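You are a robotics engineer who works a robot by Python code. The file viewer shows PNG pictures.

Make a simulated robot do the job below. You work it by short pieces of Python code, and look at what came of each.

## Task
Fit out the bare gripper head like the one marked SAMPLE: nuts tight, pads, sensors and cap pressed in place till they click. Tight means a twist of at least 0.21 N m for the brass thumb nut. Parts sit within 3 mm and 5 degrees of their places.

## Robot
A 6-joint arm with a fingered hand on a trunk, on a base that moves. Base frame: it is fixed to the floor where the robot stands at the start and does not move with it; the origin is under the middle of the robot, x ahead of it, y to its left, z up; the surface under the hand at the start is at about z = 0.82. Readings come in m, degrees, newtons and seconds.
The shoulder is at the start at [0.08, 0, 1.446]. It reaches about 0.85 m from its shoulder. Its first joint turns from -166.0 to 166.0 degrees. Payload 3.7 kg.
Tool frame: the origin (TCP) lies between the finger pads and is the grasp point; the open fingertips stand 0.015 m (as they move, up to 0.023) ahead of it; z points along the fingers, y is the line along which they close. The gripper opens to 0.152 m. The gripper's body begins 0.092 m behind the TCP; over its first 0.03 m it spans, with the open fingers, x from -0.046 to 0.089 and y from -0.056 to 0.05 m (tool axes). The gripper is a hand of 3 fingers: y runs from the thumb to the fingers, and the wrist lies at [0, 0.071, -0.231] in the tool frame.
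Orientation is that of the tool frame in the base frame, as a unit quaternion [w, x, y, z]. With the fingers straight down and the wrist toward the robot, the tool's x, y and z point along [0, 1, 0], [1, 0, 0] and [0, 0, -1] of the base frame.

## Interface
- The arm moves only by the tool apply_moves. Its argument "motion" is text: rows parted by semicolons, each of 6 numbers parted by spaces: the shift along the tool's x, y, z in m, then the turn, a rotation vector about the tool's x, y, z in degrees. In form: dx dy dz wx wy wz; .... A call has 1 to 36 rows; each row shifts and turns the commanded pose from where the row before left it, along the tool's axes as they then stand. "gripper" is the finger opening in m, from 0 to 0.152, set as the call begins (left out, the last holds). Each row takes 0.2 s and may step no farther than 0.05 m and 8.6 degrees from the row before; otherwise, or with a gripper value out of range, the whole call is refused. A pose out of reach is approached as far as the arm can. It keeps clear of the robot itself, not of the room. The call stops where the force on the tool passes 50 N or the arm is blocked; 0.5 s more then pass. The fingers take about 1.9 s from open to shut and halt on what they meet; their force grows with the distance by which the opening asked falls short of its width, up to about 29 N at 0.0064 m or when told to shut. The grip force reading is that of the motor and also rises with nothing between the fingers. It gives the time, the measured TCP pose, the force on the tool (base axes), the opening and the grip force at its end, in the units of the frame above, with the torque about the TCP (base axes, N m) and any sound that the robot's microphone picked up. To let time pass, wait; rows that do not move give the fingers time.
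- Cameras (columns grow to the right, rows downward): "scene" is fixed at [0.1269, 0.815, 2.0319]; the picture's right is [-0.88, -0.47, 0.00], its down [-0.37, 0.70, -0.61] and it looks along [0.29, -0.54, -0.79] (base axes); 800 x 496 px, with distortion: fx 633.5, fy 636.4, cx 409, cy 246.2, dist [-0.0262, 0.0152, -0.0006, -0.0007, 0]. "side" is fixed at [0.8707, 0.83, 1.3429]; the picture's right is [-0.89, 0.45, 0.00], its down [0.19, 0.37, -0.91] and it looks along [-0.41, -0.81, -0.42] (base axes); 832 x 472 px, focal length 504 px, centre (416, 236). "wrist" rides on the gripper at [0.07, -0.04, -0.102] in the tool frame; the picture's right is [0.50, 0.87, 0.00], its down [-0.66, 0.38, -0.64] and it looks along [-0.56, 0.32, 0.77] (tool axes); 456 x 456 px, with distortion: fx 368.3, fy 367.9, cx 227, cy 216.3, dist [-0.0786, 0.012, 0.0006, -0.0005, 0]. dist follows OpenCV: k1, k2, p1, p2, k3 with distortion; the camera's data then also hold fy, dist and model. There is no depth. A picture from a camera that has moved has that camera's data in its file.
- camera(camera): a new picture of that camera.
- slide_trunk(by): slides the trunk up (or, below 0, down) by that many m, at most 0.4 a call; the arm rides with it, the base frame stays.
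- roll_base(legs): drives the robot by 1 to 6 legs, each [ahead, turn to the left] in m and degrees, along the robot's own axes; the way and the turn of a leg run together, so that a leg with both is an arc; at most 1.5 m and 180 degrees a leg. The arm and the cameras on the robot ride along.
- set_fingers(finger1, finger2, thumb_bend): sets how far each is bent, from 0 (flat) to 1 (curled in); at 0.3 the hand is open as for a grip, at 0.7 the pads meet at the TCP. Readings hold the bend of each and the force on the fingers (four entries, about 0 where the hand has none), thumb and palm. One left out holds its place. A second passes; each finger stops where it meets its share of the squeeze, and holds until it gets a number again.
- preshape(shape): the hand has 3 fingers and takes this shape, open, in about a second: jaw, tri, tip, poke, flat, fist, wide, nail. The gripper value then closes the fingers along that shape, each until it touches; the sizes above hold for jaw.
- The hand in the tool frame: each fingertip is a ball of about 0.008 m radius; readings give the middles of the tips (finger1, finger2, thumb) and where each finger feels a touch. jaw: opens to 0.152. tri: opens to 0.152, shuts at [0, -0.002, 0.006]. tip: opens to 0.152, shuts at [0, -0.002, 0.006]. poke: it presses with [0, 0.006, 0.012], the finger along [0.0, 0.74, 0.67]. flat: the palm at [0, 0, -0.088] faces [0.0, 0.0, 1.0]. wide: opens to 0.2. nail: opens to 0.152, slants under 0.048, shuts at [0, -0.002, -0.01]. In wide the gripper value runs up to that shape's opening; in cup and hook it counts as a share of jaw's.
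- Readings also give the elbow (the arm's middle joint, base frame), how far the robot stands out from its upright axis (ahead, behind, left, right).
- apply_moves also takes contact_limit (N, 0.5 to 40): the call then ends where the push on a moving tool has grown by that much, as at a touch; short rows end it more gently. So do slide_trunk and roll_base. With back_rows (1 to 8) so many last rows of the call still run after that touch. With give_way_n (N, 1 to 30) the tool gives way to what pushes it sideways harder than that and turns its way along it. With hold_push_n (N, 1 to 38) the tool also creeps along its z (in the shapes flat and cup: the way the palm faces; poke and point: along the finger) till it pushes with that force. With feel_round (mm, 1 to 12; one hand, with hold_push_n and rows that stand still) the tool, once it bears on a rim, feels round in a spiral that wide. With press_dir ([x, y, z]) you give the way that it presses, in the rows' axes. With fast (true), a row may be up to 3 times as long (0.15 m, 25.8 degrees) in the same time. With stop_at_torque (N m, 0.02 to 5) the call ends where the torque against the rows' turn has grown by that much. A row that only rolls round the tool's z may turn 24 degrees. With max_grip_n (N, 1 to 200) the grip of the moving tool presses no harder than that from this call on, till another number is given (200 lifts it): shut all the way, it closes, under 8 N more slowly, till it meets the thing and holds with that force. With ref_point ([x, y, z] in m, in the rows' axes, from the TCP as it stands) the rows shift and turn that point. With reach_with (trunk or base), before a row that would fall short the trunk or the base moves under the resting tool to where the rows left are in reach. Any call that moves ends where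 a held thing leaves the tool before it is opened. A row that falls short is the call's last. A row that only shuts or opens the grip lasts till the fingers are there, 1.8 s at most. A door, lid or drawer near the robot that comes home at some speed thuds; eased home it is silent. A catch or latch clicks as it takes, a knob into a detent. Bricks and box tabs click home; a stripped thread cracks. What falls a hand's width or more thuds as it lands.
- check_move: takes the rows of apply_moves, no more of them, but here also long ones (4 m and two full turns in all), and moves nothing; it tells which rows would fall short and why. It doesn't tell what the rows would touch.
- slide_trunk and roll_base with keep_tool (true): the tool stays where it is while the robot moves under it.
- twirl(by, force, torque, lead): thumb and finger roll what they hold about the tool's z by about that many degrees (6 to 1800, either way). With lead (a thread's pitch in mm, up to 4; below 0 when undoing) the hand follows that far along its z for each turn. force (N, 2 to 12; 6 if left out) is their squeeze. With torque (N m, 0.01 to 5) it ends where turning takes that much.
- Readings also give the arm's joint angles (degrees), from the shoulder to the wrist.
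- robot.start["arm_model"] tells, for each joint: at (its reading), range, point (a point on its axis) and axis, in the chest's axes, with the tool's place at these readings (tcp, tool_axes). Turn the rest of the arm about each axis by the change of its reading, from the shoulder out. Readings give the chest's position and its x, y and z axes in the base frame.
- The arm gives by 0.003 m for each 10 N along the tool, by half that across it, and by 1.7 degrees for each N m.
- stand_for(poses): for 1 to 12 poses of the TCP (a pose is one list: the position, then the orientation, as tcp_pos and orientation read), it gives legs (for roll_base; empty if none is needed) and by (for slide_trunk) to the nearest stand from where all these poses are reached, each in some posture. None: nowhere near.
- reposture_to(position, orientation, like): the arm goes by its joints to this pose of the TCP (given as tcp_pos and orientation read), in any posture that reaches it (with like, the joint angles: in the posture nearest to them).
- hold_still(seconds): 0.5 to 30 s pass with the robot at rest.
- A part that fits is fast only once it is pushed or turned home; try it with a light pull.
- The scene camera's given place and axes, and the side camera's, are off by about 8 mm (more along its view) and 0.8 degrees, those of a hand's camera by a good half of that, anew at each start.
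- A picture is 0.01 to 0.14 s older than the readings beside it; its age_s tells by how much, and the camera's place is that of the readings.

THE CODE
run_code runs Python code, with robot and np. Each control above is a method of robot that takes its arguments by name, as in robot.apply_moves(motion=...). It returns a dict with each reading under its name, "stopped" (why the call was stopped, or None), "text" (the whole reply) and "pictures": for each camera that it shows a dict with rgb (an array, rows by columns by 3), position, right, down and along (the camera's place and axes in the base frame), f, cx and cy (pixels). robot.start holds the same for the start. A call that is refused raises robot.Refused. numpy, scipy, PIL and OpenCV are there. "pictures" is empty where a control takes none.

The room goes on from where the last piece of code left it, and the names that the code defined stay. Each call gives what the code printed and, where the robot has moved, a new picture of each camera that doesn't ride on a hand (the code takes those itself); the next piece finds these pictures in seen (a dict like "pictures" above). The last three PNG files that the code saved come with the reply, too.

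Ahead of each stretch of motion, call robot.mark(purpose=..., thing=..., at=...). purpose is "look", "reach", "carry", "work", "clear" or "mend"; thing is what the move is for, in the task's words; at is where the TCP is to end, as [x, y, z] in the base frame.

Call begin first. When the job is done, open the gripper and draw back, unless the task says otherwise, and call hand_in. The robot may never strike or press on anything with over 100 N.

Request:
begin()

```text
The code runs in /workdir/runs/start0.
time_s: 0.0
tcp_pos: [0.2354, -0.458, 0.987]
orientation: [0.0, 0.707, 0.707, 0.0]
ft_force: [0.0, 1.2, 0.4]
torque: [-0.01, -0.03, 0.01]
width: 0.1521
finger_force: 0.0
shape: jaw
bend: [0.3, 0.3, 0.3]
finger forces: [0.0, 0.0, 0.0, 0.0, 0.0, 0.0]
fingertips: [[0.0725, 0.0422, 0.0069], [-0.0733, 0.042, 0.0063], [-0.0002, -0.0834, 0.0054]]
joint angles: [63.8, 40.0, 0.0, 60.0, -39.3, -114.4, -76.0]
elbow: [0.1897, -0.2203, 1.2082]
trunk travel left (down, up): [-0.806, 0.034]
robot x, y, heading: [0.002, -0.0005, 0.1]
stands out: [0.362, 0.268, 0.304, 0.543]
chest position: [-0.0007, -0.0006, 1.4458]
chest axes: [[1.0, 0.0, 0.0], [0.0, 1.0, 0.0002], [0.0, -0.0002, 1.0]]
at 0 s; pictures: scene, side
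```

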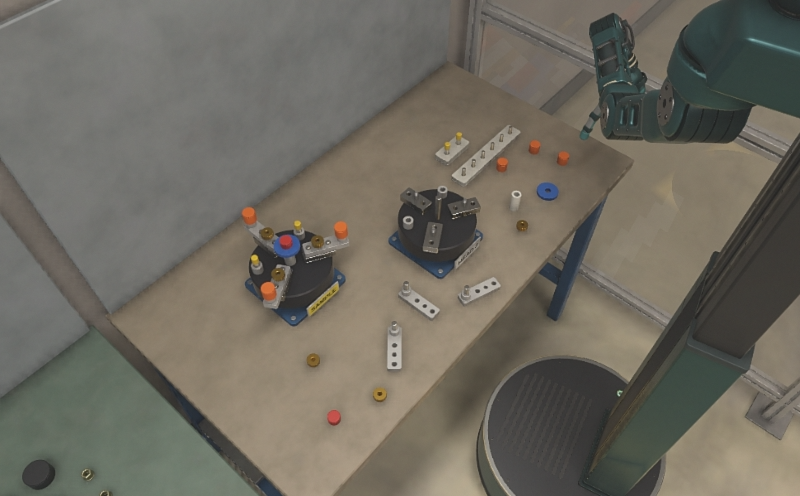

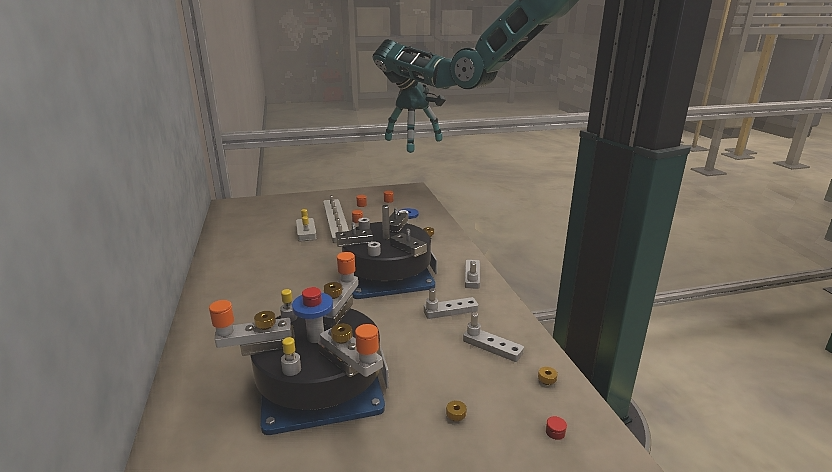

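```python
import numpy as np, cv2
from PIL import Image
print(robot.start.keys())
print(robot.start['arm_model'])
P=robot.start['pictures']
for k,v in P.items():
    print(k,{a:(b if a!='rgb' else b.shape) for a,b in v.items()})
def crop(pic,box,s,name):
    im=Image.fromarray(pic['rgb']).crop(box)
    im=im.resize((im.width*s,im.height*s),Image.LANCZOS); im.save(name)
crop(P['scene'],(230,190,370,340),7,'a.png')
crop(P['scene'],(370,110,590,290),5,'b.png')
crop(P['side'],(190,180,590,450),3,'c.png')
```

```text
dict_keys(['stopped', 'text', 'time_s', 'tcp_pos', 'orientation', 'ft_force', 'torque', 'width', 'finger_force', 'shape', 'bend', 'finger forces', 'fingertips', 'joint angles', 'elbow', 'trunk travel left (down, up)', 'robot x, y, heading', 'stands out', 'chest position', 'chest axes', 'pictures', 'arm_model'])
{'at': [63.79, 40.02, 0.0, 60.03, -39.29, -114.4, -75.96], 'range': [[-164.0, 164.0], [-66.0, 124.0], [0.0, 0.0], [2.0, 147.0], [-164.0, 164.0], [-115.0, 55.0], [-172.0, 172.0]], 'point': [[0.08, 0.0002, 0.0983], [0.08, 0.0002, 0.0001], [0.1091, -0.0589, -0.0783], [0.1888, -0.2208, -0.2387], [0.2279, -0.3003, -0.2586], [0.3053, -0.4575, -0.2276], [0.2603, -0.4575, -0.2812]], 'axis': [[0.0, -0.0002, -1.0], [-0.8972, -0.4417, 0.0001], [0.0, 0.0, 0.0], [-0.8972, -0.4417, 0.0001], [0.4349, -0.8834, 0.1746], [-0.7431, -0.2426, 0.6236], [-0.6428, -0.0002, -0.7661]], 'slides': [False, False, False, False, False, False, False], 'tcp': [0.2346, -0.4575, -0.4581], 'tool_axes': [[0.0, 1.0, -0.0002], [1.0, 0.0, 0.0], [0.0, -0.0002, -1.0]]}
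scene {'position': array([0.1269, 0.815 , 2.0319]), 'right': array([-0.8812, -0.4727,  0.    ]), 'down': array([-0.3747,  0.6986, -0.6095]), 'along': array([ 0.2881, -0.5371, -0.7928]), 'f': 633.5, 'cx': 409.0, 'cy': 246.2, 'fy': 636.4, 'dist': array([-0.0262,  0.0152, -0.0006, -0.0007,  0.    ]), 'model': 'radial', 'age_s': 0.06, 'rgb': (496, 800, 3)}
wrist {'position': array([ 0.1937, -0.3868,  1.0902]), 'right': array([ 0.8655,  0.5009, -0.0009]), 'down': array([ 0.384 , -0.6621,  0.6435]), 'along': array([ 0.3217, -0.5573, -0.7655]), 'f': 368.3, 'cx': 227.0, 'cy': 216.3, 'fy': 367.9, 'dist': array([-0.0786,  0.012 ,  0.0006, -0.0005,  0.    ]), 'model': 'radial', 'age_s': 0.017, 'rgb': (456, 456, 3)}
side {'position': array([0.8707, 0.83  , 1.3429]), 'right': array([-0.8942,  0.4477,  0.    ]), 'down': array([ 0.1877,  0.3749, -0.9079]), 'along': array([-0.4065, -0.8118, -0.4193]), 'f': 504.5, 'cx': 416.0, 'cy': 236.0, 'age_s': 0.096, 'rgb': (472, 832, 3)}
at 0 s; pictures: a.png, b.png, c.png
```

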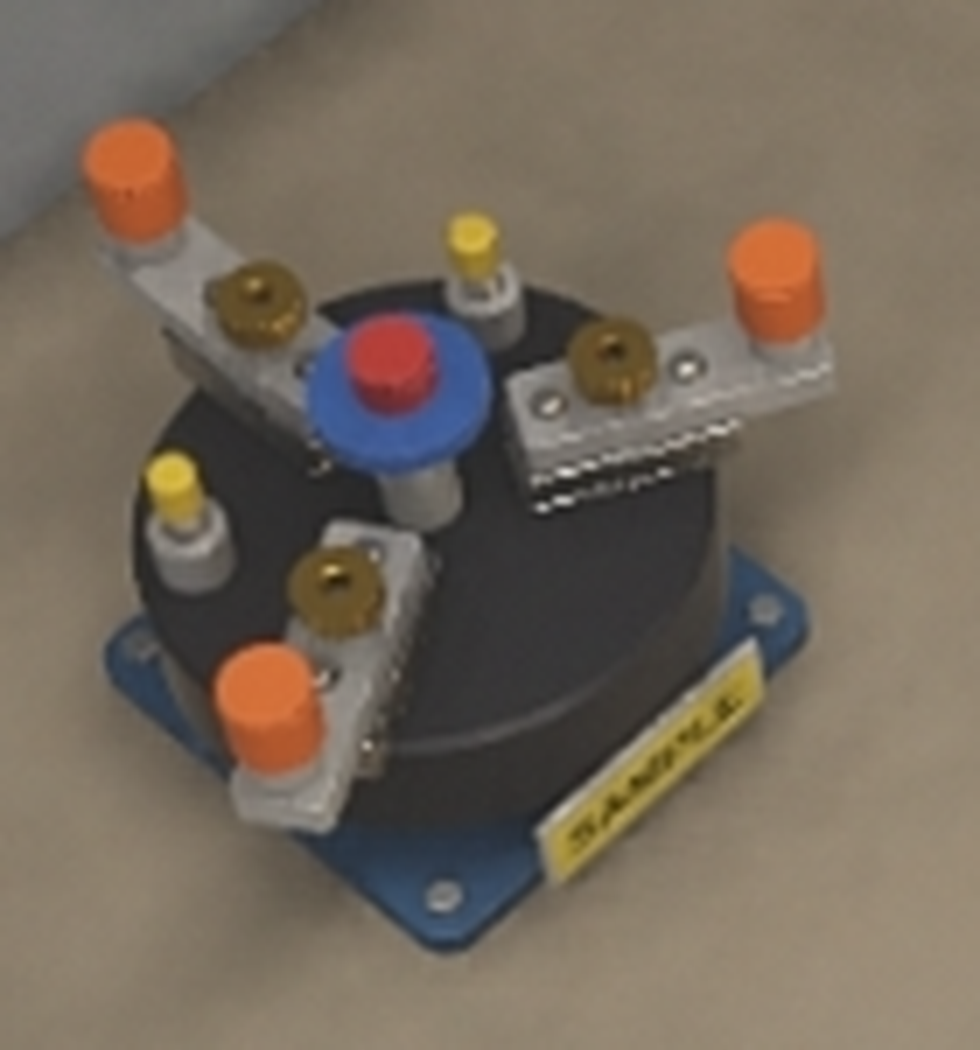

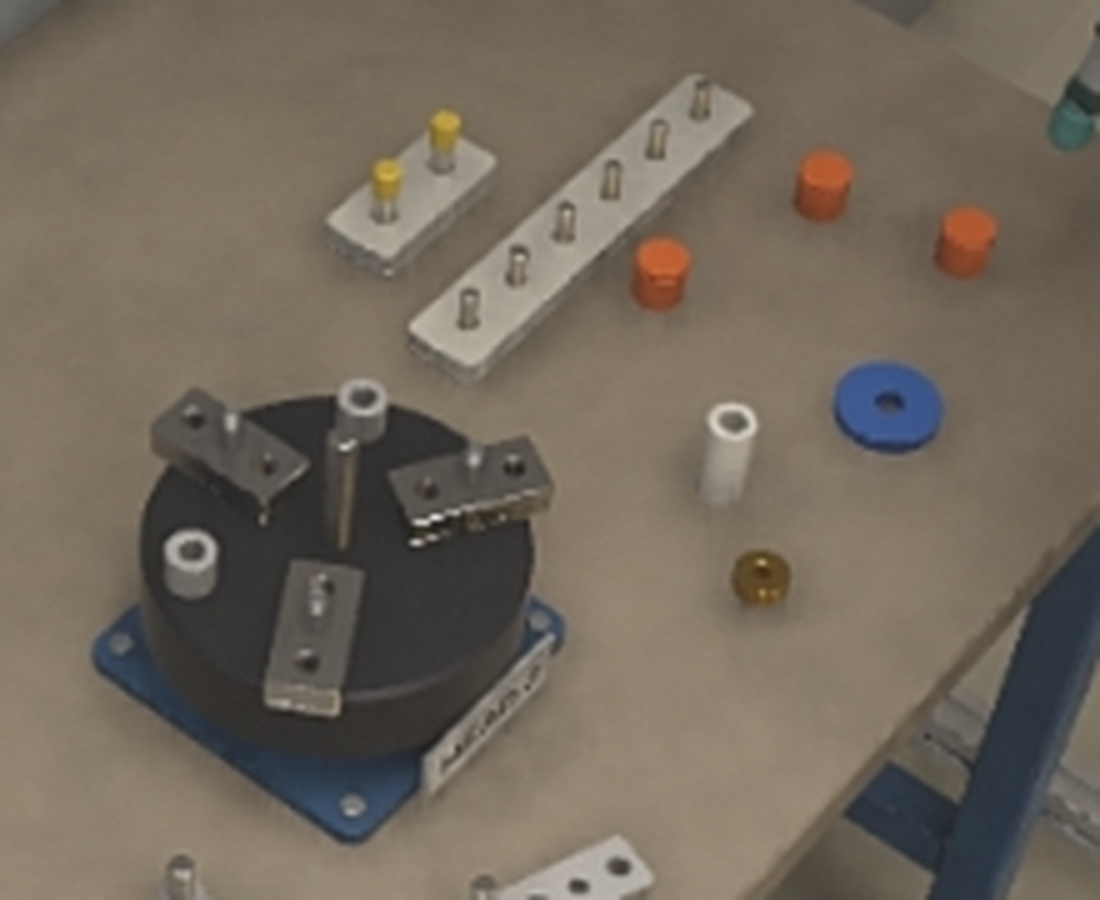

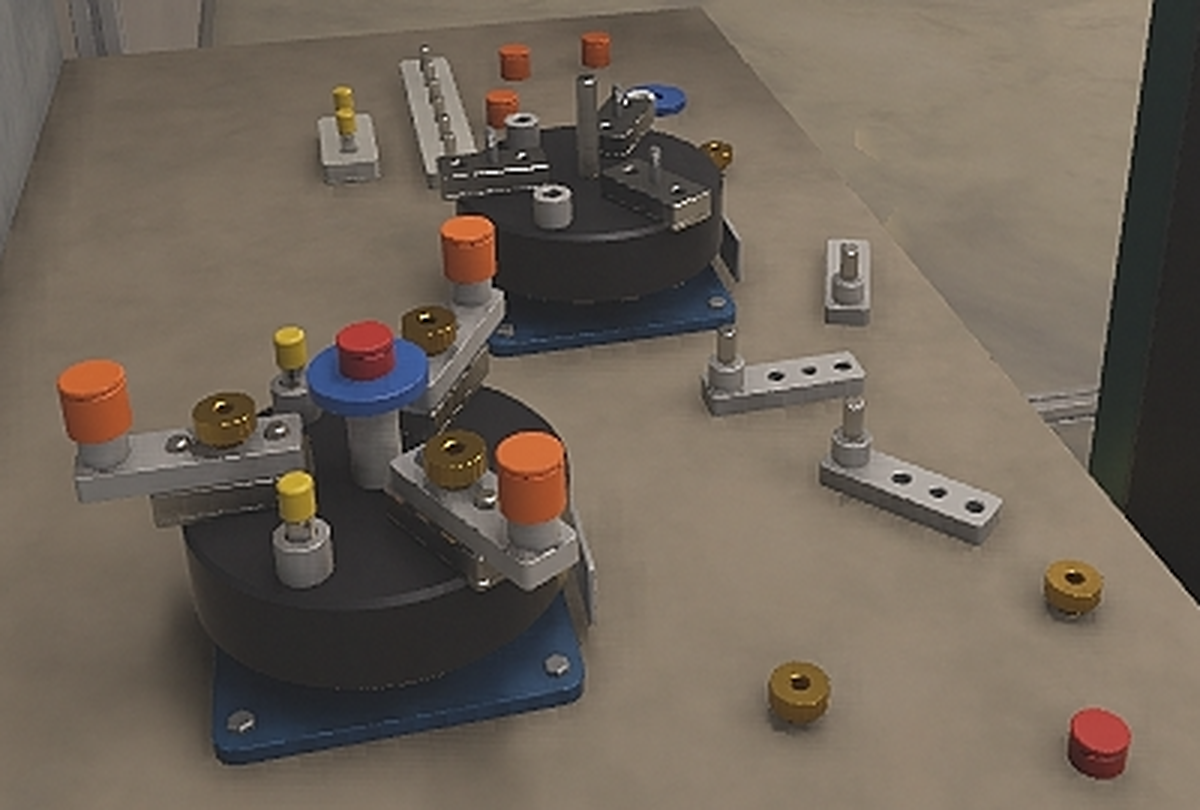

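```python
from scipy.spatial.transform import Rotation as Rot
from scipy.optimize import least_squares
np.set_printoptions(precision=4,suppress=True,linewidth=160)
def Kd(p):
    K=np.array([[p['f'],0,p['cx']],[0,p.get('fy',p['f']),p['cy']],[0,0,1.]])
    return K,np.array(p.get('dist',np.zeros(5)),float)
def Rc(p):
    M=np.array([p['right'],p['down'],p['along']],float).T
    u,s,vt=np.linalg.svd(M); return u@vt
def ray(p,uv):
    K,d=Kd(p)
    x=cv2.undistortPoints(np.array(uv,float).reshape(-1,1,2),K,d).reshape(2)
    v=Rc(p)@np.array([x[0],x[1],1]); return np.array(p['position'],float),v/np.linalg.norm(v)
def onz(p,uv,z):
    o,v=ray(p,uv); return o+v*(z-o[2])/v[2]
def proj(p,X):
    K,d=Kd(p); X=np.atleast_2d(X)
    Y=(X-np.array(p['position']))@Rc(p)
    return cv2.projectPoints(Y.reshape(-1,1,3),np.zeros(3),np.zeros(3),K,d)[0].reshape(-1,2)
def tri(obs):
    A=np.zeros((3,3));b=np.zeros(3);rs=[]
    for p,uv in obs:
        o,v=ray(p,uv);M=np.eye(3)-np.outer(v,v);A+=M;b+=M@o;rs.append((o,M))
    X=np.linalg.solve(A,b)
    return X,[np.linalg.norm(M@(X-o)) for o,M in rs]
crop(P['wrist'],(0,0,456,456),2,'a.png')
crop(P['scene'],(290,265,520,435),5,'b.png')
crop(P['side'],(285,180,495,310),6,'c.png')
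```

```text
at 0 s; pictures: a.png, b.png, c.png
```

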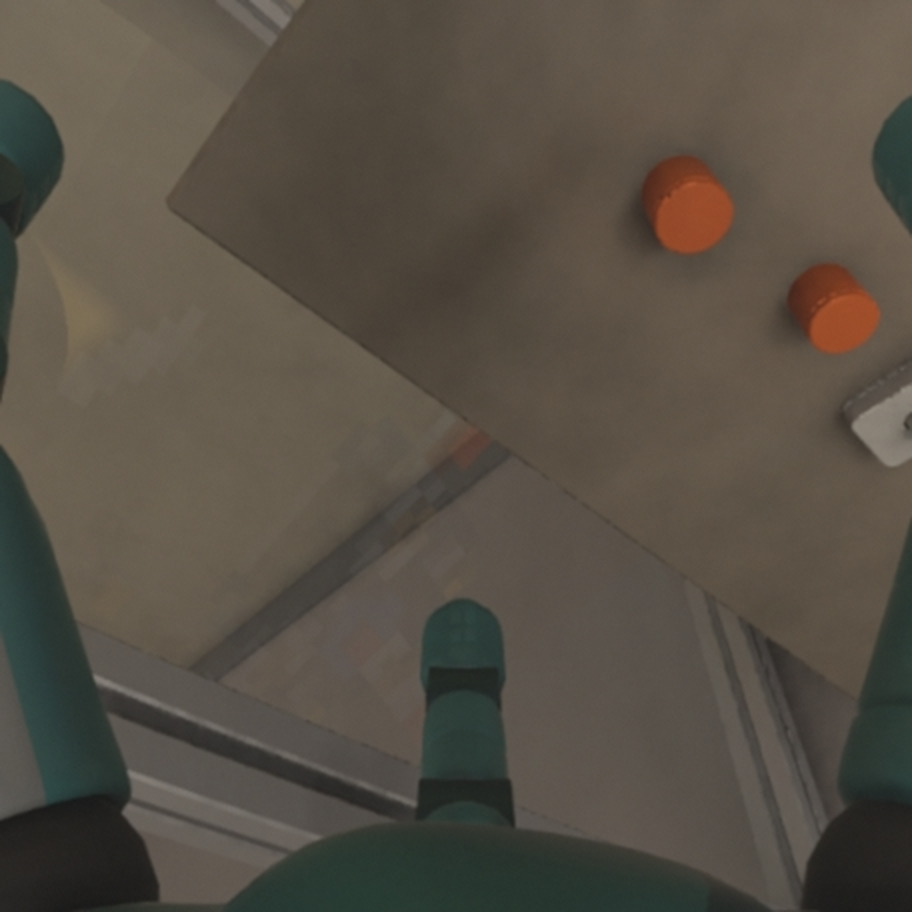

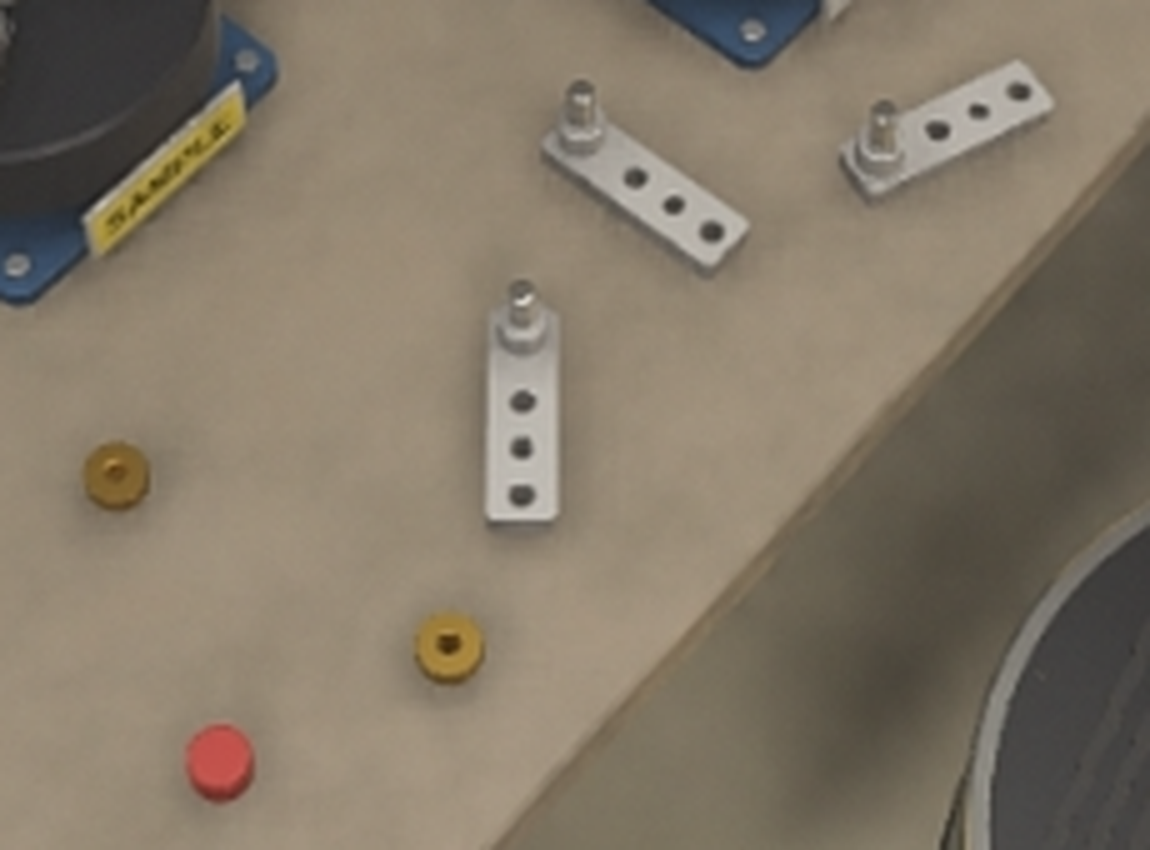

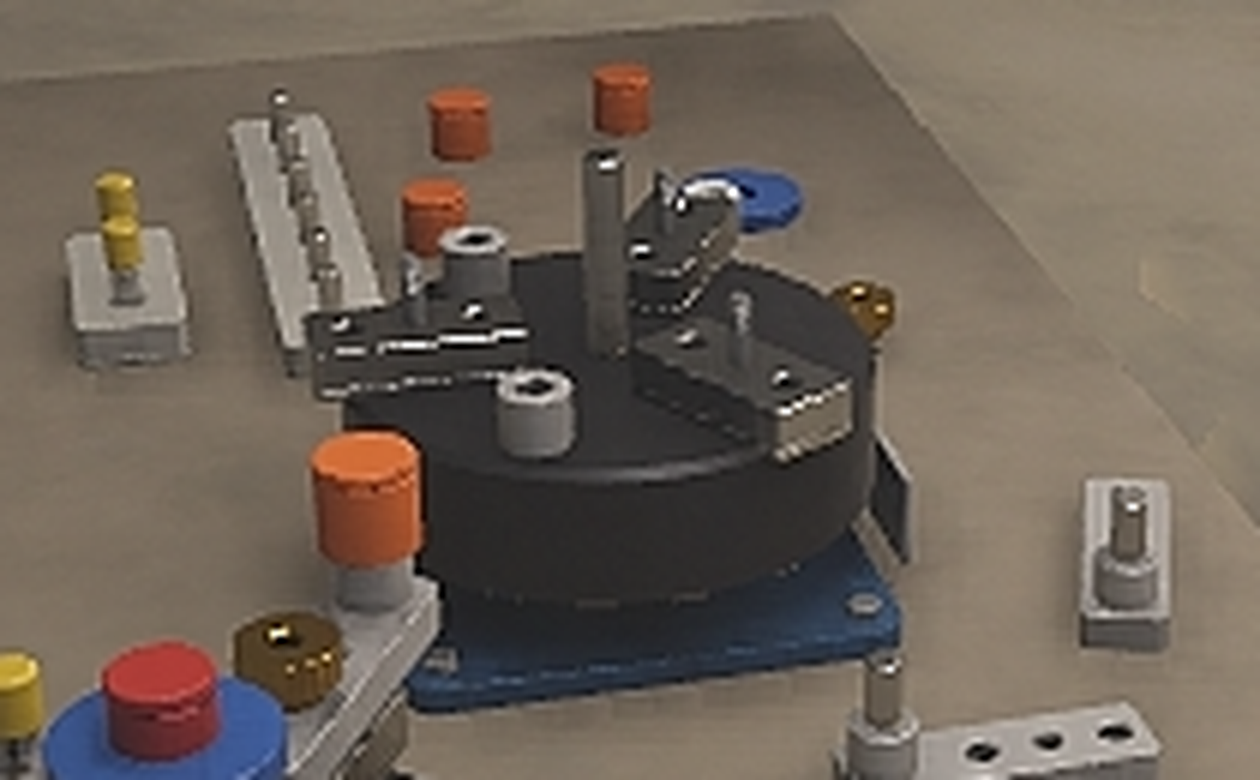

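```python
def cp(box,s):
    return lambda u,v:(box[0]+(u+.5)/s-.5, box[1]+(v+.5)/s-.5)
sa=cp((230,190),7); sb=cp((370,110),5); sb2=cp((290,265),5); dc=cp((190,180),3); dc2=cp((285,180),6); w0=cp((0,0),2)
C={
'S_padA':(sa(131,158),dc(93,381)),'S_padB':(sa(775,260),dc(468,233)),'S_padC':(sa(265,686),dc(530,452)),
'S_cap':(sa(390,350),dc(365,339)),'S_sen1':(sa(472,235),dc(290,336)),'S_sen2':(sa(172,474),dc(295,483)),
'S_nutA':(sa(260,292),dc(225,406)),'S_nutB':(sa(612,350),dc(428,318)),'S_nutC':(sa(336,580),dc(455,446)),
'S_b1':(sa(443,895),dc(556,663)),'S_b2':(sa(143,645),dc(241,720)),
'post':(sb(345,443),dc2(604,158)),'sock1':(sb(362,398),dc2(474,240)),'sock2':(sb(190,550),dc2(535,386)),
'H_b1':(sb(352,804),dc2(864,603)),'H_b2':(sb(120,642),dc2(441,660)),
'Co':(sb(307,660),dc2(785,378)),'Ci':(sb(322,585),dc2(690,338)),'Ao':(sb(192,417),dc2(341,323)),'Ai':(sb(267,465),dc2(472,311)),
'Bi':(sb(427,488),dc2(641,250)),'Bo':(sb(513,466),dc2(683,204)),
'studA':(sb(232,416),dc2(412,262)),'studB':(sb(475,447),dc2(662,175)),'studC':(sb(318,590),dc2(741,297)),
'pad1':(sb(662,257),dc2(435,192)),'pad2':(sb(825,170),dc2(460,100)),'pad3':(sb(968,227),dc2(622,75)),
'sen1':(sb(445,123),dc2(116,182)),'sen2':(sb(387,171),dc2(121,226)),
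'nut1':(sb2(116,472),dc(799,681)),'nut2':(sb2(449,644),dc(1074,577)),'nut3':(sb(762,571),dc2(864,293)),
'cap':(sb2(220,759),dc(1099,731)),
'F1a':(sb2(522,401),dc(901,478)),'F1b':(sb2(521,448),dc(938,492)),'F1c':(sb2(521,495),dc(975,506)),
'F2a':(sb2(635,177),dc(776,376)),'F2b':(sb2(674,204),dc(809,370)),'F2c':(sb2(712,231),dc(843,365)),
'F1p':(sb2(522,291),dc(855,402)),'F2p':(sb2(581,91),dc(728,329)),'F3p':(sb2(884,110),dc(850,246)),
'disc':(sb(889,401),dc2(745,192)),'spacer':(sb(732,420),dc2(708,190)),
'd6':(sb(703,84),dc2(281,96)),'d1':(sb(469,293),dc2(328,268)),
}
for k,(a,b) in C.items():
    X,r=tri([(P['scene'],a),(P['side'],b)]); print(k,X,np.round(r,4))
for k,uv in (('pad3',w0(694,214)),('pad2',w0(843,320))):
    print(k,onz(P['wrist'],uv,0.84), tri([(P['wrist'],uv),(P['scene'],C[k][0]),(P['side'],C[k][1])]))
crop(P['side'],(365,35,485,165),7,'a.png')
crop(P['scene'],(560,5,680,150),7,'b.png')
```

```text
S_padA [0.8535 0.1933 0.9787] [0.0097 0.0097]
S_padB [0.6555 0.1345 0.9804] [0.0091 0.0091]
S_padC [0.6998 0.337  0.9829] [0.0092 0.0092]
S_cap [0.7363 0.2212 0.9841] [0.0096 0.0096]
S_sen1 [0.7577 0.1537 0.9546] [0.009 0.009]
S_sen2 [0.7847 0.2743 0.9542] [0.0096 0.0096]
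S_nutA [0.8004 0.206  0.9574] [0.0097 0.0097]
S_nutB [0.692  0.174  0.9585] [0.0091 0.0091]
S_nutC [0.7162 0.2855 0.9589] [0.0096 0.0096]
S_b1 [0.6829 0.3103 0.8427] [0.0099 0.0099]
S_b2 [0.8223 0.2772 0.8398] [0.0103 0.0103]
post [ 0.5092 -0.0402  0.9798] [0.0067 0.0067]
sock1 [ 0.5321 -0.1089  0.9295] [0.0081 0.0081]
sock2 [0.5587 0.0122 0.9303] [0.0087 0.0087]
H_b1 [0.4573 0.046  0.8425] [0.0088 0.0088]
H_b2 [0.5963 0.0132 0.8407] [0.0097 0.0097]
Co [0.4845 0.0425 0.9299] [0.0082 0.0082]
Ci [0.4983 0.0006 0.9292] [0.0078 0.0078]
Ao [ 0.5973 -0.0616  0.9293] [0.0074 0.0074]
Ai [ 0.5537 -0.0531  0.928 ] [0.007 0.007]
Bi [ 0.4821 -0.0744  0.9287] [0.0073 0.0073]
Bo [ 0.4523 -0.1039  0.9301] [0.0075 0.0075]
studA [ 0.5732 -0.0553  0.9489] [0.0071 0.0071]
studB [ 0.4666 -0.0903  0.9489] [0.0076 0.0076]
studC [0.4903 0.0214 0.9514] [0.0087 0.0087]
pad1 [ 0.4661 -0.3351  0.8544] [0.0084 0.0084]
pad2 [ 0.4152 -0.437   0.8545] [0.0079 0.0079]
pad3 [ 0.3336 -0.4329  0.8546] [0.0073 0.0073]
sen1 [ 0.6002 -0.3512  0.8769] [0.0078 0.0078]
sen2 [ 0.6111 -0.3037  0.8769] [0.008 0.008]
nut1 [0.5892 0.3749 0.8463] [0.0093 0.0093]
nut2 [0.4304 0.3756 0.8466] [0.0088 0.0088]
nut3 [ 0.3428 -0.1687  0.8474] [0.0078 0.0078]
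cap [0.4863 0.4593 0.8452] [0.0087 0.0087]
F1a [0.4579 0.2643 0.8427] [0.0091 0.0091]
F1b [0.4475 0.2842 0.8432] [0.0092 0.0092]
F1c [0.4371 0.3033 0.8433] [0.0092 0.0092]
F2a [0.4674 0.1425 0.8421] [0.0092 0.0092]
F2b [0.446  0.1467 0.8423] [0.0088 0.0088]
F2c [0.4247 0.1518 0.843 ] [0.009 0.009]
F1p [0.4722 0.2364 0.88  ] [0.009 0.009]
F2p [0.4978 0.1358 0.8799] [0.0091 0.0091]
F3p [0.3769 0.0826 0.882 ] [0.0081 0.0081]
disc [ 0.3288 -0.3102  0.8386] [0.0085 0.0085]
spacer [ 0.3858 -0.2244  0.8798] [0.0071 0.0071]
d6 [ 0.4953 -0.4587  0.863 ] [0.0086 0.0086]
d1 [ 0.5407 -0.2561  0.8632] [0.008 0.008]
pad3 [ 0.3217 -0.4366  0.84  ] (array([ 0.3283, -0.4383,  0.8481]), [np.float64(0.009837596907648896), np.float64(0.01267534462882925), np.float64(0.0029215404346245506)])
pad2 [ 0.404  -0.4393  0.84  ] (array([ 0.4109, -0.4422,  0.847 ]), [np.float64(0.01020806906866815), np.float64(0.01337010805239595), np.float64(0.003531551159449323)])
at 0 s; pictures: a.png, b.png
```

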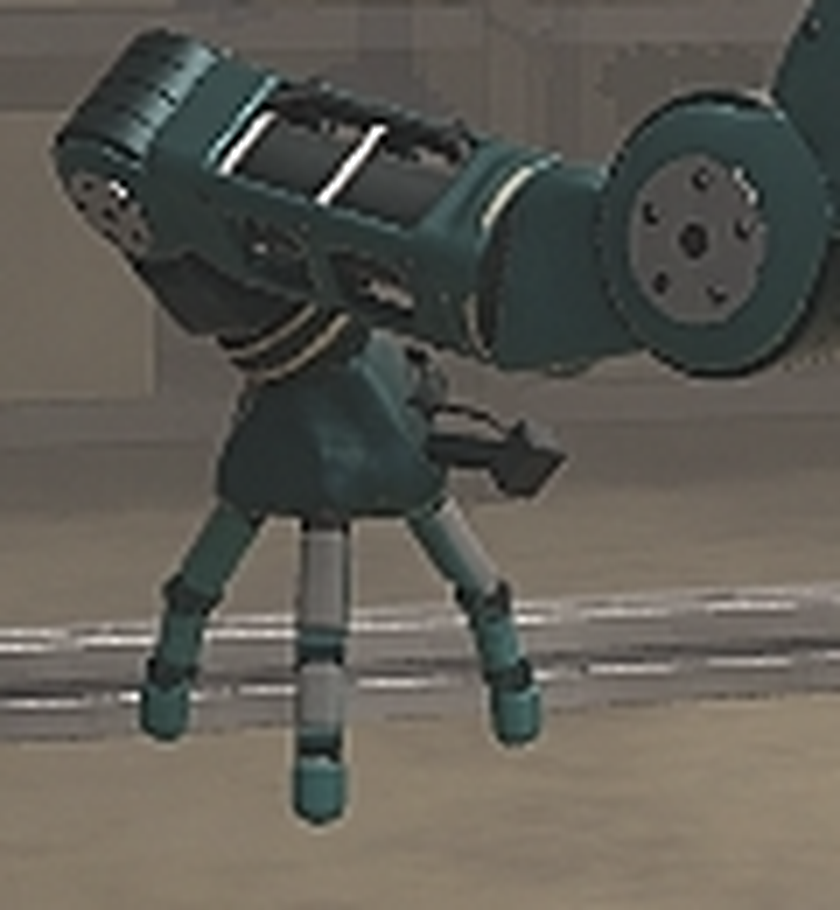

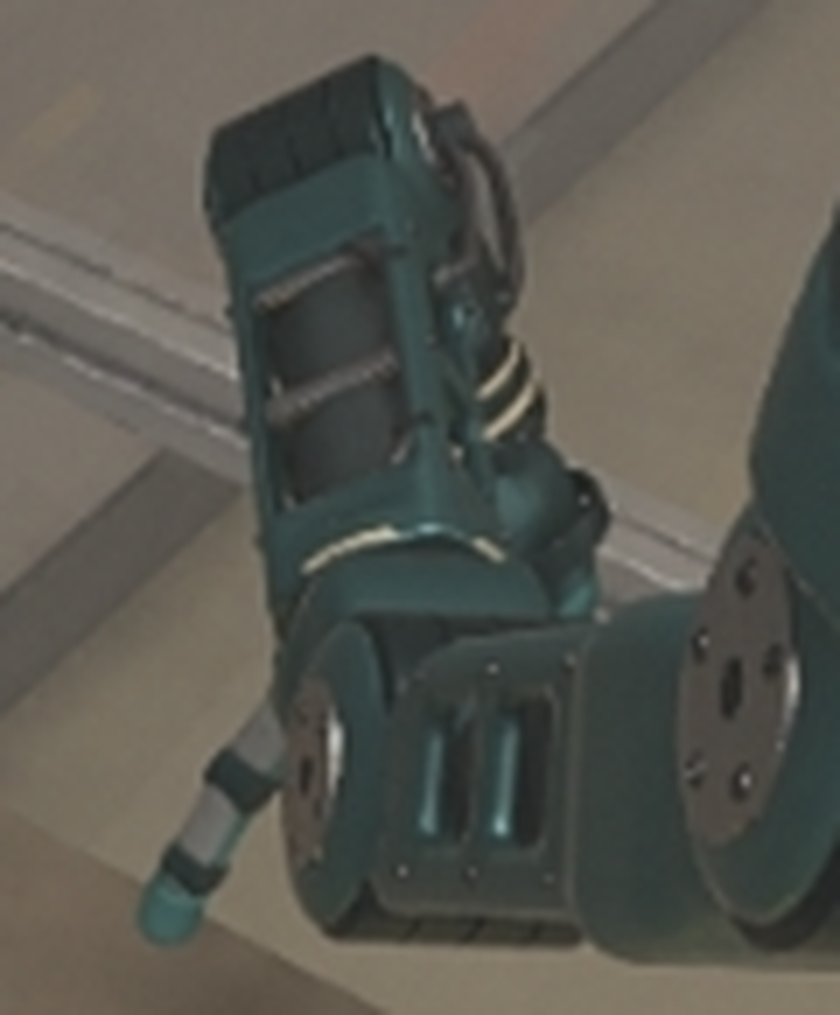

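```python
def q2R(q): return Rot.from_quat([q[1],q[2],q[3],q[0]]).as_matrix()
S0=robot.start
R0=q2R(S0['orientation']); p0=np.array(S0['tcp_pos'])
tips=[p0+R0@np.array(t) for t in S0['fingertips']]
ds=cp((365,35),7); ss=cp((560,5),7)
known=[('side',ds(320,797),tips[0]),('side',ds(163,717),tips[1]),('side',ds(516,720),tips[2]),('scene',ss(168,917),tips[0]),('wrist',w0(462,640),tips[1])]
def adj(p,x):
    q=dict(p); R=Rc(p); q['position']=np.array(p['position'])+R@x[:3]
    R2=R@Rot.from_rotvec(x[3:6]).as_matrix(); q['right'],q['down'],q['along']=R2.T; return q
names=list(C)
X0=np.array([tri([(P['scene'],C[k][0]),(P['side'],C[k][1])])[0] for k in names])
groups=[['S_padA','S_padB','S_padC'],['S_sen1','S_sen2'],['S_nutA','S_nutB','S_nutC'],['S_b1','S_b2','H_b1','H_b2'],['sock1','sock2'],['Co','Ci','Ao','Ai','Bi','Bo'],['pad1','pad2','pad3'],['sen1','sen2'],['nut1','nut2','nut3'],['F1a','F1b','F1c','F2a','F2b','F2c'],['F1p','F2p','F3p'],['d1','d6']]
def res(x):
    cs={'scene':adj(P['scene'],x[:6]),'side':adj(P['side'],x[6:12]),'wrist':adj(P['wrist'],x[12:18])}
    X=x[18:].reshape(-1,3); r=[]
    r+=list(((proj(cs['scene'],X)-np.array([C[k][0] for k in names]))/0.5).ravel())
    r+=list(((proj(cs['side'],X)-np.array([C[k][1] for k in names]))/0.5).ravel())
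    for c,uv,Y in known: r+=list((proj(cs[c],Y)[0]-uv)/(0.6 if c!='wrist' else 3))
    for k,uv in (('pad3',w0(694,214)),('pad2',w0(843,320))): r+=list((proj(cs['wrist'],X[names.index(k)])[0]-uv)/1.)
    sg=np.array([.006,.006,.012]+[np.radians(.6)]*3)
    r+=list(x[:6]/sg)+list(x[6:12]/sg)+list(x[12:18]/(sg*.55))
    for g in groups:
        z=X[[names.index(k) for k in g],2]; r+=list((z-z.mean())/0.0005)
    r.append((X[names.index('F1a'),2]-0.831)/0.004)
    return np.array(r)
sol=least_squares(res,np.r_[np.zeros(18),X0.ravel()],loss='soft_l1',x_scale=0.01)
print(sol.cost, sol.x[:18].reshape(3,6))
XW=dict(zip(names,sol.x[18:].reshape(-1,3)))
for k in names: print(k,XW[k])
camx={'scene':sol.x[:6],'side':sol.x[6:12],'wrist':sol.x[12:18]}
AM=S0['arm_model']
def fk(q,chest=S0['chest position']):
    T=np.eye(4)
    for i in range(7):
        if i==2: continue
        a=np.array(AM['axis'][i]);a=a/np.linalg.norm(a);pt=np.array(AM['point'][i])
        R=Rot.from_rotvec(a*np.radians(q[i]-AM['at'][i])).as_matrix()
        M=np.eye(4);M[:3,:3]=R;M[:3,3]=pt-R@pt;T=T@M
    return T[:3,:3]@np.array(AM['tcp'])+T[:3,3]+np.array(chest), T[:3,:3]@np.array(AM['tool_axes']).T
def Ryaw(a):
    # tool y points at azimuth a (deg), z straight down
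    a=np.radians(a); y=np.array([np.cos(a),np.sin(a),0]); z=np.array([0,0,-1.]); return np.array([np.cross(y,z),y,z]).T
def ik(p,R,q0,chest=S0['chest position']):
    idx=[0,1,3,4,5,6]
    def f(x):
        q=np.zeros(7);q[idx]=x;pp,RR=fk(q,chest)
        return np.r_[pp-p,0.2*Rot.from_matrix(RR@R.T).as_rotvec()]
    s=least_squares(f,np.array(q0)[idx]);q=np.zeros(7);q[idx]=s.x
    lim=np.array(AM['range']);m=np.minimum(q-lim[:,0],lim[:,1]-q)[idx].min()
    return q,np.linalg.norm(s.fun),m
for nm,pt in (('head',[.51,-.04,.95]),('rack',[.52,-.36,.86]),('F',[.44,.2,.84]),('cap',[.48,.46,.84]),('pad3',[.33,-.43,.84]),('nut3',[.34,-.17,.84])):
    print(nm)
    for sgn in (1,-1):
        q=np.array(S0['joint angles'])
        for a in range(0,sgn*200,sgn*20):
            q,e,m=ik(np.array(pt),Ryaw(a),q)
            if a%40==0: print('  ',a,np.round(q),round(e,4),round(m))
```

```text
14.55797239322078 [[ 0.0006  0.0024 -0.0036 -0.0084  0.0088 -0.0067]
 [-0.0003 -0.0031  0.0111 -0.0018  0.0013  0.0028]
 [-0.0013  0.0038  0.0028 -0.0031 -0.0005  0.0022]]
S_padA [0.8426 0.195  0.9747]
S_padB [0.6459 0.1333 0.9746]
S_padC [0.6903 0.3337 0.975 ]
S_cap [0.7265 0.2203 0.978 ]
S_sen1 [0.7477 0.1528 0.9486]
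S_sen2 [0.7748 0.2733 0.9485]
S_nutA [0.7901 0.2058 0.9519]
S_nutB [0.6823 0.1721 0.9519]
S_nutC [0.7066 0.2833 0.9519]
S_b1 [0.6726 0.3054 0.8322]
S_b2 [0.812  0.2745 0.8321]
post [ 0.4993 -0.0445  0.9721]
sock1 [ 0.5218 -0.1128  0.9218]
sock2 [0.5486 0.0079 0.9219]
H_b1 [0.4458 0.0396 0.8321]
H_b2 [0.5856 0.009  0.8321]
Co [0.4741 0.0373 0.921 ]
Ci [ 0.4879 -0.0042  0.9209]
Ao [ 0.5873 -0.0656  0.921 ]
Ai [ 0.5436 -0.0568  0.9208]
Bi [ 0.4716 -0.079   0.9208]
Bo [ 0.4416 -0.1099  0.921 ]
studA [ 0.5633 -0.0589  0.9415]
studB [ 0.4562 -0.0954  0.9405]
studC [0.48   0.0168 0.943 ]
pad1 [ 0.4547 -0.3419  0.8447]
pad2 [ 0.403  -0.4443  0.8447]
pad3 [ 0.3213 -0.4414  0.8447]
sen1 [ 0.5893 -0.3547  0.869 ]
sen2 [ 0.6004 -0.3071  0.869 ]
nut1 [0.5784 0.3695 0.8352]
nut2 [0.4181 0.3698 0.8351]
nut3 [ 0.3302 -0.1783  0.8353]
cap [0.4741 0.4536 0.8327]
F1a [0.4462 0.2582 0.8316]
F1b [0.4355 0.278  0.8316]
F1c [0.425  0.2971 0.8316]
F2a [0.456  0.1364 0.8316]
F2b [0.4343 0.1402 0.8316]
F2c [0.4127 0.1449 0.8317]
F1p [0.4611 0.2311 0.8704]
F2p [0.4869 0.1305 0.8705]
F3p [0.3649 0.075  0.8706]
disc [ 0.3161 -0.3194  0.8278]
spacer [ 0.3741 -0.2319  0.87  ]
d6 [ 0.4839 -0.4643  0.8543]
d1 [ 0.5298 -0.2613  0.8543]
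head
   0 [   5.   38.    0.   55. -184. -227. -186.] 0.0 -112
   40 [  -1.   34.    0.   63. -210. -234. -231.] 0.0 -119
   80 [  -4.   26.    0.   77. -221. -251. -268.] 0.0 -136
   120 [  -3.   18.    0.   91. -215. -272. -302.] 0.0 -157
   160 [   2.   12.    0.   98. -192. -287. -343.] 0.0 -172
   0 [   5.   38.    0.   55. -184. -227. -186.] 0.0 -112
   -40 [  10.   36.    0.   60. -156. -231. -140.] 0.0 -116
   -80 [  14.   28.    0.   73. -140. -246. -101.] 0.0 -131
   -120 [  14.   20.    0.   88. -142. -266.  -67.] 0.0 -151
   -160 [  10.   13.    0.   97. -161. -285.  -29.] 0.0 -170
rack
   0 [ 36.  52.   0.  14. -22. -84. -29.] 0.0755 12
   40 [ 33.  51.   0.  14. -39. -71. -57.] 0.0547 12
   80 [ 33.  49.   0.  14. -48. -50. -85.] 0.0279 12
   120 [  36.   49.    0.   13.  -34.  -27. -131.] 0.0072 11
   160 [  42.   49.    0.   13.   32.  -26. -226.] 0.0067 -54
   0 [ 36.  52.   0.  14. -22. -84. -29.] 0.0755 12
   -40 [ 39.  53.   0.  14.   0. -89.   1.] 0.0831 12
   -80 [ 43.  52.   0.  14.  23. -84.  31.] 0.0749 12
   -120 [ 45.  51.   0.  13.  40. -70.  58.] 0.0536 11
   -160 [ 45.  49.   0.  13.  48. -49.  87.] 0.0269 11
F
   0 [ -25.   43.    0.   21. -164. -260. -157.] 0.0 -145
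   40 [ -31.   46.    0.   14. -186. -261. -188.] 0.0027 -146
   80 [ -36.   55.    0.  -10. -207. -283. -210.] 0.0 -168
   120 [ -39.   62.    0.  -32. -234. -308. -219.] 0.0 -193
   160 [ -37.   64.    0.  -47. -280. -327. -208.] 0.0 -212
   0 [ -25.   43.    0.   21. -164. -260. -157.] 0.0 -145
   -40 [ -20.   29.    0.   48. -146. -262. -121.] 0.0 -147
   -80 [ -19.   18.    0.   66. -140. -280.  -87.] 0.0 -165
   -120 [ -23.   10.    0.   78. -153. -303.  -46.] 0.0 -188
   -160 [ -31.    8.    0.   80. -189. -311.   14.] 0.0 -196
cap
   0 [ -45.   51.    0.   13. -153. -285. -145.] 0.1044 -170
   40 [ -48.   52.    0.   13. -175. -277. -173.] 0.1153 -162
   80 [ -52.   52.    0.   13. -198. -280. -203.] 0.111 -165
   120 [ -54.   51.    0.   13. -217. -292. -230.] 0.0932 -177
   160 [ -54.   49.    0.   13. -229. -311. -256.] 0.0684 -196
   0 [ -45.   51.    0.   13. -153. -285. -145.] 0.1044 -170
   -40 [ -44.   50.    0.   13. -136. -300. -119.] 0.0823 -185
   -80 [ -44.   48.    0.   13. -129. -321.  -91.] 0.0577 -206
   -120 [ -48.   47.    0.   13. -154. -343.  -34.] 0.0426 -228
   -160 [ -52.   48.    0.   13. -226. -334.   68.] 0.0473 -219
pad3
   0 [ 54.  48.   0.  13. -31. -82. -43.] 0.0326 11
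   40 [ 52.  46.   0.  14. -45. -65. -70.] 0.0076 12
   80 [  54.   30.    0.   46.  -36.  -52. -117.] 0.0 44
   120 [  60.   25.    0.   55.   -0.  -40. -180.] 0.0 -8
   160 [  66.   30.    0.   47.   36.  -52. -242.] 0.0 -70
   0 [ 54.  48.   0.  13. -31. -82. -43.] 0.0326 11
   -40 [ 57.  49.   0.  14. -11. -91. -15.] 0.0474 12
   -80 [ 62.  49.   0.  14.  11. -91.  15.] 0.0473 12
   -120 [ 66.  48.   0.  14.  31. -82.  44.] 0.0323 12
   -160 [ 68.  46.   0.  14.  45. -65.  70.] 0.0072 12
nut3
   0 [  27.   13.    0.   73.  -20. -122.  -32.] 0.0 -7
   40 [  22.    7.    0.   81.  -36. -107.  -67.] 0.0 8
   80 [ 20.  -1.   0.  91. -40. -84. -98.] 0.0 31
   120 [  26.   -8.    0.   98.  -25.  -58. -139.] 0.0 33
   160 [  37.   -9.    0.  100.   14.  -53. -201.] 0.0 -29
   0 [  27.   13.    0.   73.  -20. -122.  -32.] 0.0 -7
   -40 [  34.   15.    0.   70.    4. -125.    7.] 0.0 -10
   -80 [  41.   12.    0.   75.   27. -118.   45.] 0.0 -3
   -120 [  46.    4.    0.   85.   39. -100.   77.] 0.0 15
   -160 [ 45.  -4.   0.  94.  37. -75. 110.] 0.0 40
at 0 s; pictures: none, as the robot has not moved
```

```python
LIM=np.array(AM['range']); IDX=[0,1,3,4,5,6]
AX=[np.array(a)/max(np.linalg.norm(a),1e-9) for a in AM['axis']]; PT=[np.array(a) for a in AM['point']]
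def rodr(a,t):
    K=np.array([[0,-a[2],a[1]],[a[2],0,-a[0]],[-a[1],a[0],0]]); return np.eye(3)+np.sin(t)*K+(1-np.cos(t))*K@K
TA=np.array(AM['tool_axes']).T; TC=np.array(AM['tcp'])
def fkJ(q,chest):
    R=np.eye(3);t=np.zeros(3);ax=[];pt=[]
    for i in IDX:
        ax.append(R@AX[i]);pt.append(R@PT[i]+t)
        Ri=rodr(AX[i],np.radians(q[i]-AM['at'][i])); t=t+R@(PT[i]-Ri@PT[i]); R=R@Ri
    p=R@TC+t
    J=np.array([np.r_[np.cross(a,p-o),0.2*a] for a,o in zip(ax,pt)]).T
    return p+np.array(chest),R@TA,J
def ik(p,R,q0,chest):
    q=np.array(q0,float)
    for it in range(60):
        pp,RR,J=fkJ(q,chest)
        e=np.r_[p-pp,0.2*Rot.from_matrix(R@RR.T).as_rotvec()]
        if np.linalg.norm(e)<1e-5: break
        d=np.linalg.solve(J.T@J+1e-5*np.eye(6),J.T@e); d*=min(1,0.25/np.abs(d).max())
        q[IDX]+=np.degrees(d)
    m=np.minimum(q-LIM[:,0],LIM[:,1]-q)[IDX].min()
    return q,np.linalg.norm(e),m
locs=(('head',[.50,-.045,.93]),('headup',[.50,-.045,1.03]),('A',[.58,-.065,.93]),('d1',[.53,-.26,.86]),('d6',[.484,-.464,.86]),('sen',[.59,-.355,.87]),('F1',[.44,.27,.83]),('F3',[.35,.04,.83]),('nut1',[.578,.37,.835]),('cap',[.474,.454,.835]),('pad3',[.32,-.44,.84]),('nut3',[.33,-.178,.835]))
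for h in (1.446,1.38,1.32,1.26,1.2):
    print('chest z',h,'   yaw', list(range(-180,180,20)))
    for nm,pt in locs:
        row=[]
        for a in range(-180,180,20):
            az=np.degrees(np.arctan2(pt[1],pt[0]-.08)); rel=(a-az+180)%360-180
            q,e,m=ik(np.array(pt),Ryaw(a),[-az,30,0,60,-35*np.sin(np.radians(rel)),-80,-rel],[0,0,h])
            row.append(' --' if e>1e-3 else '%3d'%m)
        print('%7s'%nm,' '.join(row))
```

```text
chest z 1.446    yaw [-180, -160, -140, -120, -100, -80, -60, -40, -20, 0, 20, 40, 60, 80, 100, 120, 140, 160]
   head   0  23  33  23  12   2  -5 -11 -15 -15 -13  -8   0   8  19  29  31   9
 headup  -2  16  16   7  -1 -11 -21 -29 -35 -36 -32 -24 -15  -5   4  13  21   5
      A   1  26  41  32  23  19  --  --  --  --  --  --  15  21  29  39  32   8
     d1  40  34  --  --  --  --  --  --  --  --  --  --  --  --  34  39   9   9
     d6  --  --  --  --  --  --  --  --  --  --  --  --  --  --  --  --  --  --
    sen  --  --  --  --  --  --  --  --  --  --  --  --  --  --  --  --  --  --
     F1  47  20  -2  29  55  46  37  --  --  --  --  --  --  --  --  24  39  49
     F3   7  12  42  42  28  16   5  -2  -7 -10 -10  -7  -1   7  18  30  44  38
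   nut1  --  --  --  --  --  --  --  --  --  --  --  --  --  --  --  --  --  --
    cap  --  --  --  --  --  --  --  --  --  --  --  --  --  --  --  --  --  --
   pad3  25  --  --  --  --  --  --  --  --  --  --  --  28  42  24  -5  28  41
   nut3  44  39  26  14   5  -2  -7  -9  -8  -5   1  10  21  33  46  30   0  17
chest z 1.38    yaw [-180, -160, -140, -120, -100, -80, -60, -40, -20, 0, 20, 40, 60, 80, 100, 120, 140, 160]
   head  -1  18  22  13   2  -7 -16 -24 -28 -29 -26 -19 -11  -1   9  18  25   6
 headup  -3  10   5  -1  -9 -19 -29 -38 -45 -47 -41 -32 -23 -13  -4   3   9   2
      A   0  21  30  21  11   3  -1   0  --  --  --  -2   2   9  18  27  27   5
     d1  31  43  34  28  --  --  --  --  --  --  --  --  28  34  43  30   5   5
     d6  --  --  --  --  --  --  --  --  --  --  --  --  --  --  --  --  --  --
    sen  --  --  --  --  --  --  --  --  --  --  --  --  --  --  --  --  --  --
     F1  38  14  -3  22  43  33  22  13   7   5  --  --   8   5   9  16  26  36
     F3   4   9  31  30  17   5  -5 -15 -21 -25 -25 -20 -13  -4   6  19  32  30
   nut1  --  --  --  --  --  --  --  --  --  --  --  --  --  --  --  --  --  --
    cap  --  --  --  --  --  --  --  --  --  --  --  --  --  --  --  --  --  --
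   pad3  38  30  20  --  --  --  --  --  --  --  25  31  40  42  17  -6  21  45
   nut3  35  28  15   3  -6 -15 -21 -24 -23 -18 -11  -1  10  22  34  24  -1  13
chest z 1.32    yaw [-180, -160, -140, -120, -100, -80, -60, -40, -20, 0, 20, 40, 60, 80, 100, 120, 140, 160]
   head  -2  14  12   4  -5 -15 -24 -33 -39 -40 -36 -28 -18  -8   0   9  16   4
 headup  -4   0  -3  -8 -15 -24 -33 -44 -53 -55 -47 -37 -27 -18 -10  -4   0   0
      A   0  17  20  12   3  -5 -12 -17 -19 -19 -18 -14  -7   1  10  18  22   4
     d1  25  32  23  15   9  --  --  --  --  --  --   9  15  23  32  25   3   3
     d6  --  --  --  --  --  --  --  --  --  --  --  --  --  --  27   8   5  28
    sen  18  --  --  --  --  --  --  --  --  --  --  --  --  --  --  28   0  13
     F1  32  11  -4  18  32  23  12   3  -5 -11 -14 -15 -13  -9  -2   6  16  26
     F3   2   6  19  19   7  -4 -15 -25 -33 -37 -37 -32 -23 -13  -2   9  21  19
   nut1  --  --  -1  --  --  --  --  --  --  --  --  --  --  --  --  --  --  --
    cap  --  32   5   8  31  --  --  --  --  --  --  --  --  --  --  --  --  --
   pad3  28  18  10   5  --  --  --  --  --   6  11  20  29  35  13  -6  17  37
   nut3  24  17   5  -5 -16 -26 -33 -36 -35 -29 -20 -10   0  12  23  19  -2  10
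chest z 1.26    yaw [-180, -160, -140, -120, -100, -80, -60, -40, -20, 0, 20, 40, 60, 80, 100, 120, 140, 160]
   head  -3   7   2  -3 -11 -21 -30 -40 -48 -50 -44 -34 -24 -15  -6   0   5   1
 headup  -8  -9 -10 -14 -19 -27 -36 -46 -57 -61 -50 -40 -30 -22 -16 -11  -9  -8
      A  -1  14  12   5  -3 -12 -20 -26 -30 -30 -28 -22 -14  -5   3  10  16   2
     d1  21  23  15   6  -1  -6  -5  --  --  -5  -6  -1   6  15  23  21   1   2
     d6  33  --  --  --  --  --  --  --  --  --  --  --  --  31  29   5   3  27
    sen  34  20  --  --  --  --  --  --  --  --  --  --  --  --  34  22  -1  10
     F1  25   8  -4  14  22  14   4  -5 -14 -22 -27 -28 -25 -20 -12  -2   7  16
     F3   0   3   9   8  -2 -13 -24 -34 -43 -50 -49 -42 -32 -22 -11   0   9   9
   nut1  31  14  -3  23  24  --  --  --  --  --  --  --  --  --  --  --  --  --
    cap  38  27   3   5  29  37  --  --  --  --  --  --  --  --  --  --  --  --
   pad3  19   9   0  -6 -11 -12 -12 -12 -10  -5   2  11  20  28  10  -6  13  27
   nut3  15   6  -3 -14 -24 -34 -43 -48 -46 -39 -29 -19  -8   1  11  13  -3   6
chest z 1.2    yaw [-180, -160, -140, -120, -100, -80, -60, -40, -20, 0, 20, 40, 60, 80, 100, 120, 140, 160]
   head  -4  -2  -5 -10 -17 -25 -34 -45 -55 -58 -49 -38 -29 -20 -12  -7  -3  -2
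 headup -17 -16 -16 -18 -22 -28 -37 -46 -55 -71 -50 -40 -31 -24 -19 -17 -16 -17
      A  -2   8   4  -1  -8 -17 -26 -33 -38 -39 -35 -28 -19 -10  -2   3   7   0
     d1  17  14   7   0  -9 -16 -20 -21 -21 -20 -16  -9   0   7  14  17   0   0
     d6  33  23  --  --  --  --  --  --  --  --  --  --  17  33  25   3   1  23
    sen  29  33  --  --  --  --  --  --  --  --  --  --  --  24  35  19  -2   7
     F1  14   6  -5  11  12   5  -3 -12 -22 -31 -37 -39 -35 -28 -19  -9   0   8
     F3  -1   0   1  -4 -12 -21 -30 -40 -50 -60 -58 -48 -38 -28 -19 -10  -2   1
   nut1  33  11  -4  18  40  11  --  --  --  --  --  --  --  --  --  --  --  29
    cap  33  23   1   3  25  32  27  --  --  --  --  --  --  --  --  --  --  28
   pad3  10   2  -6 -15 -21 -25 -26 -25 -21 -13  -5   3  11  18   8  -6  10  17
   nut3   2  -4 -12 -21 -30 -41 -51 -60 -55 -45 -35 -25 -16  -7   0   4  -4   3
at 0 s; pictures: none, as the robot has not moved
```

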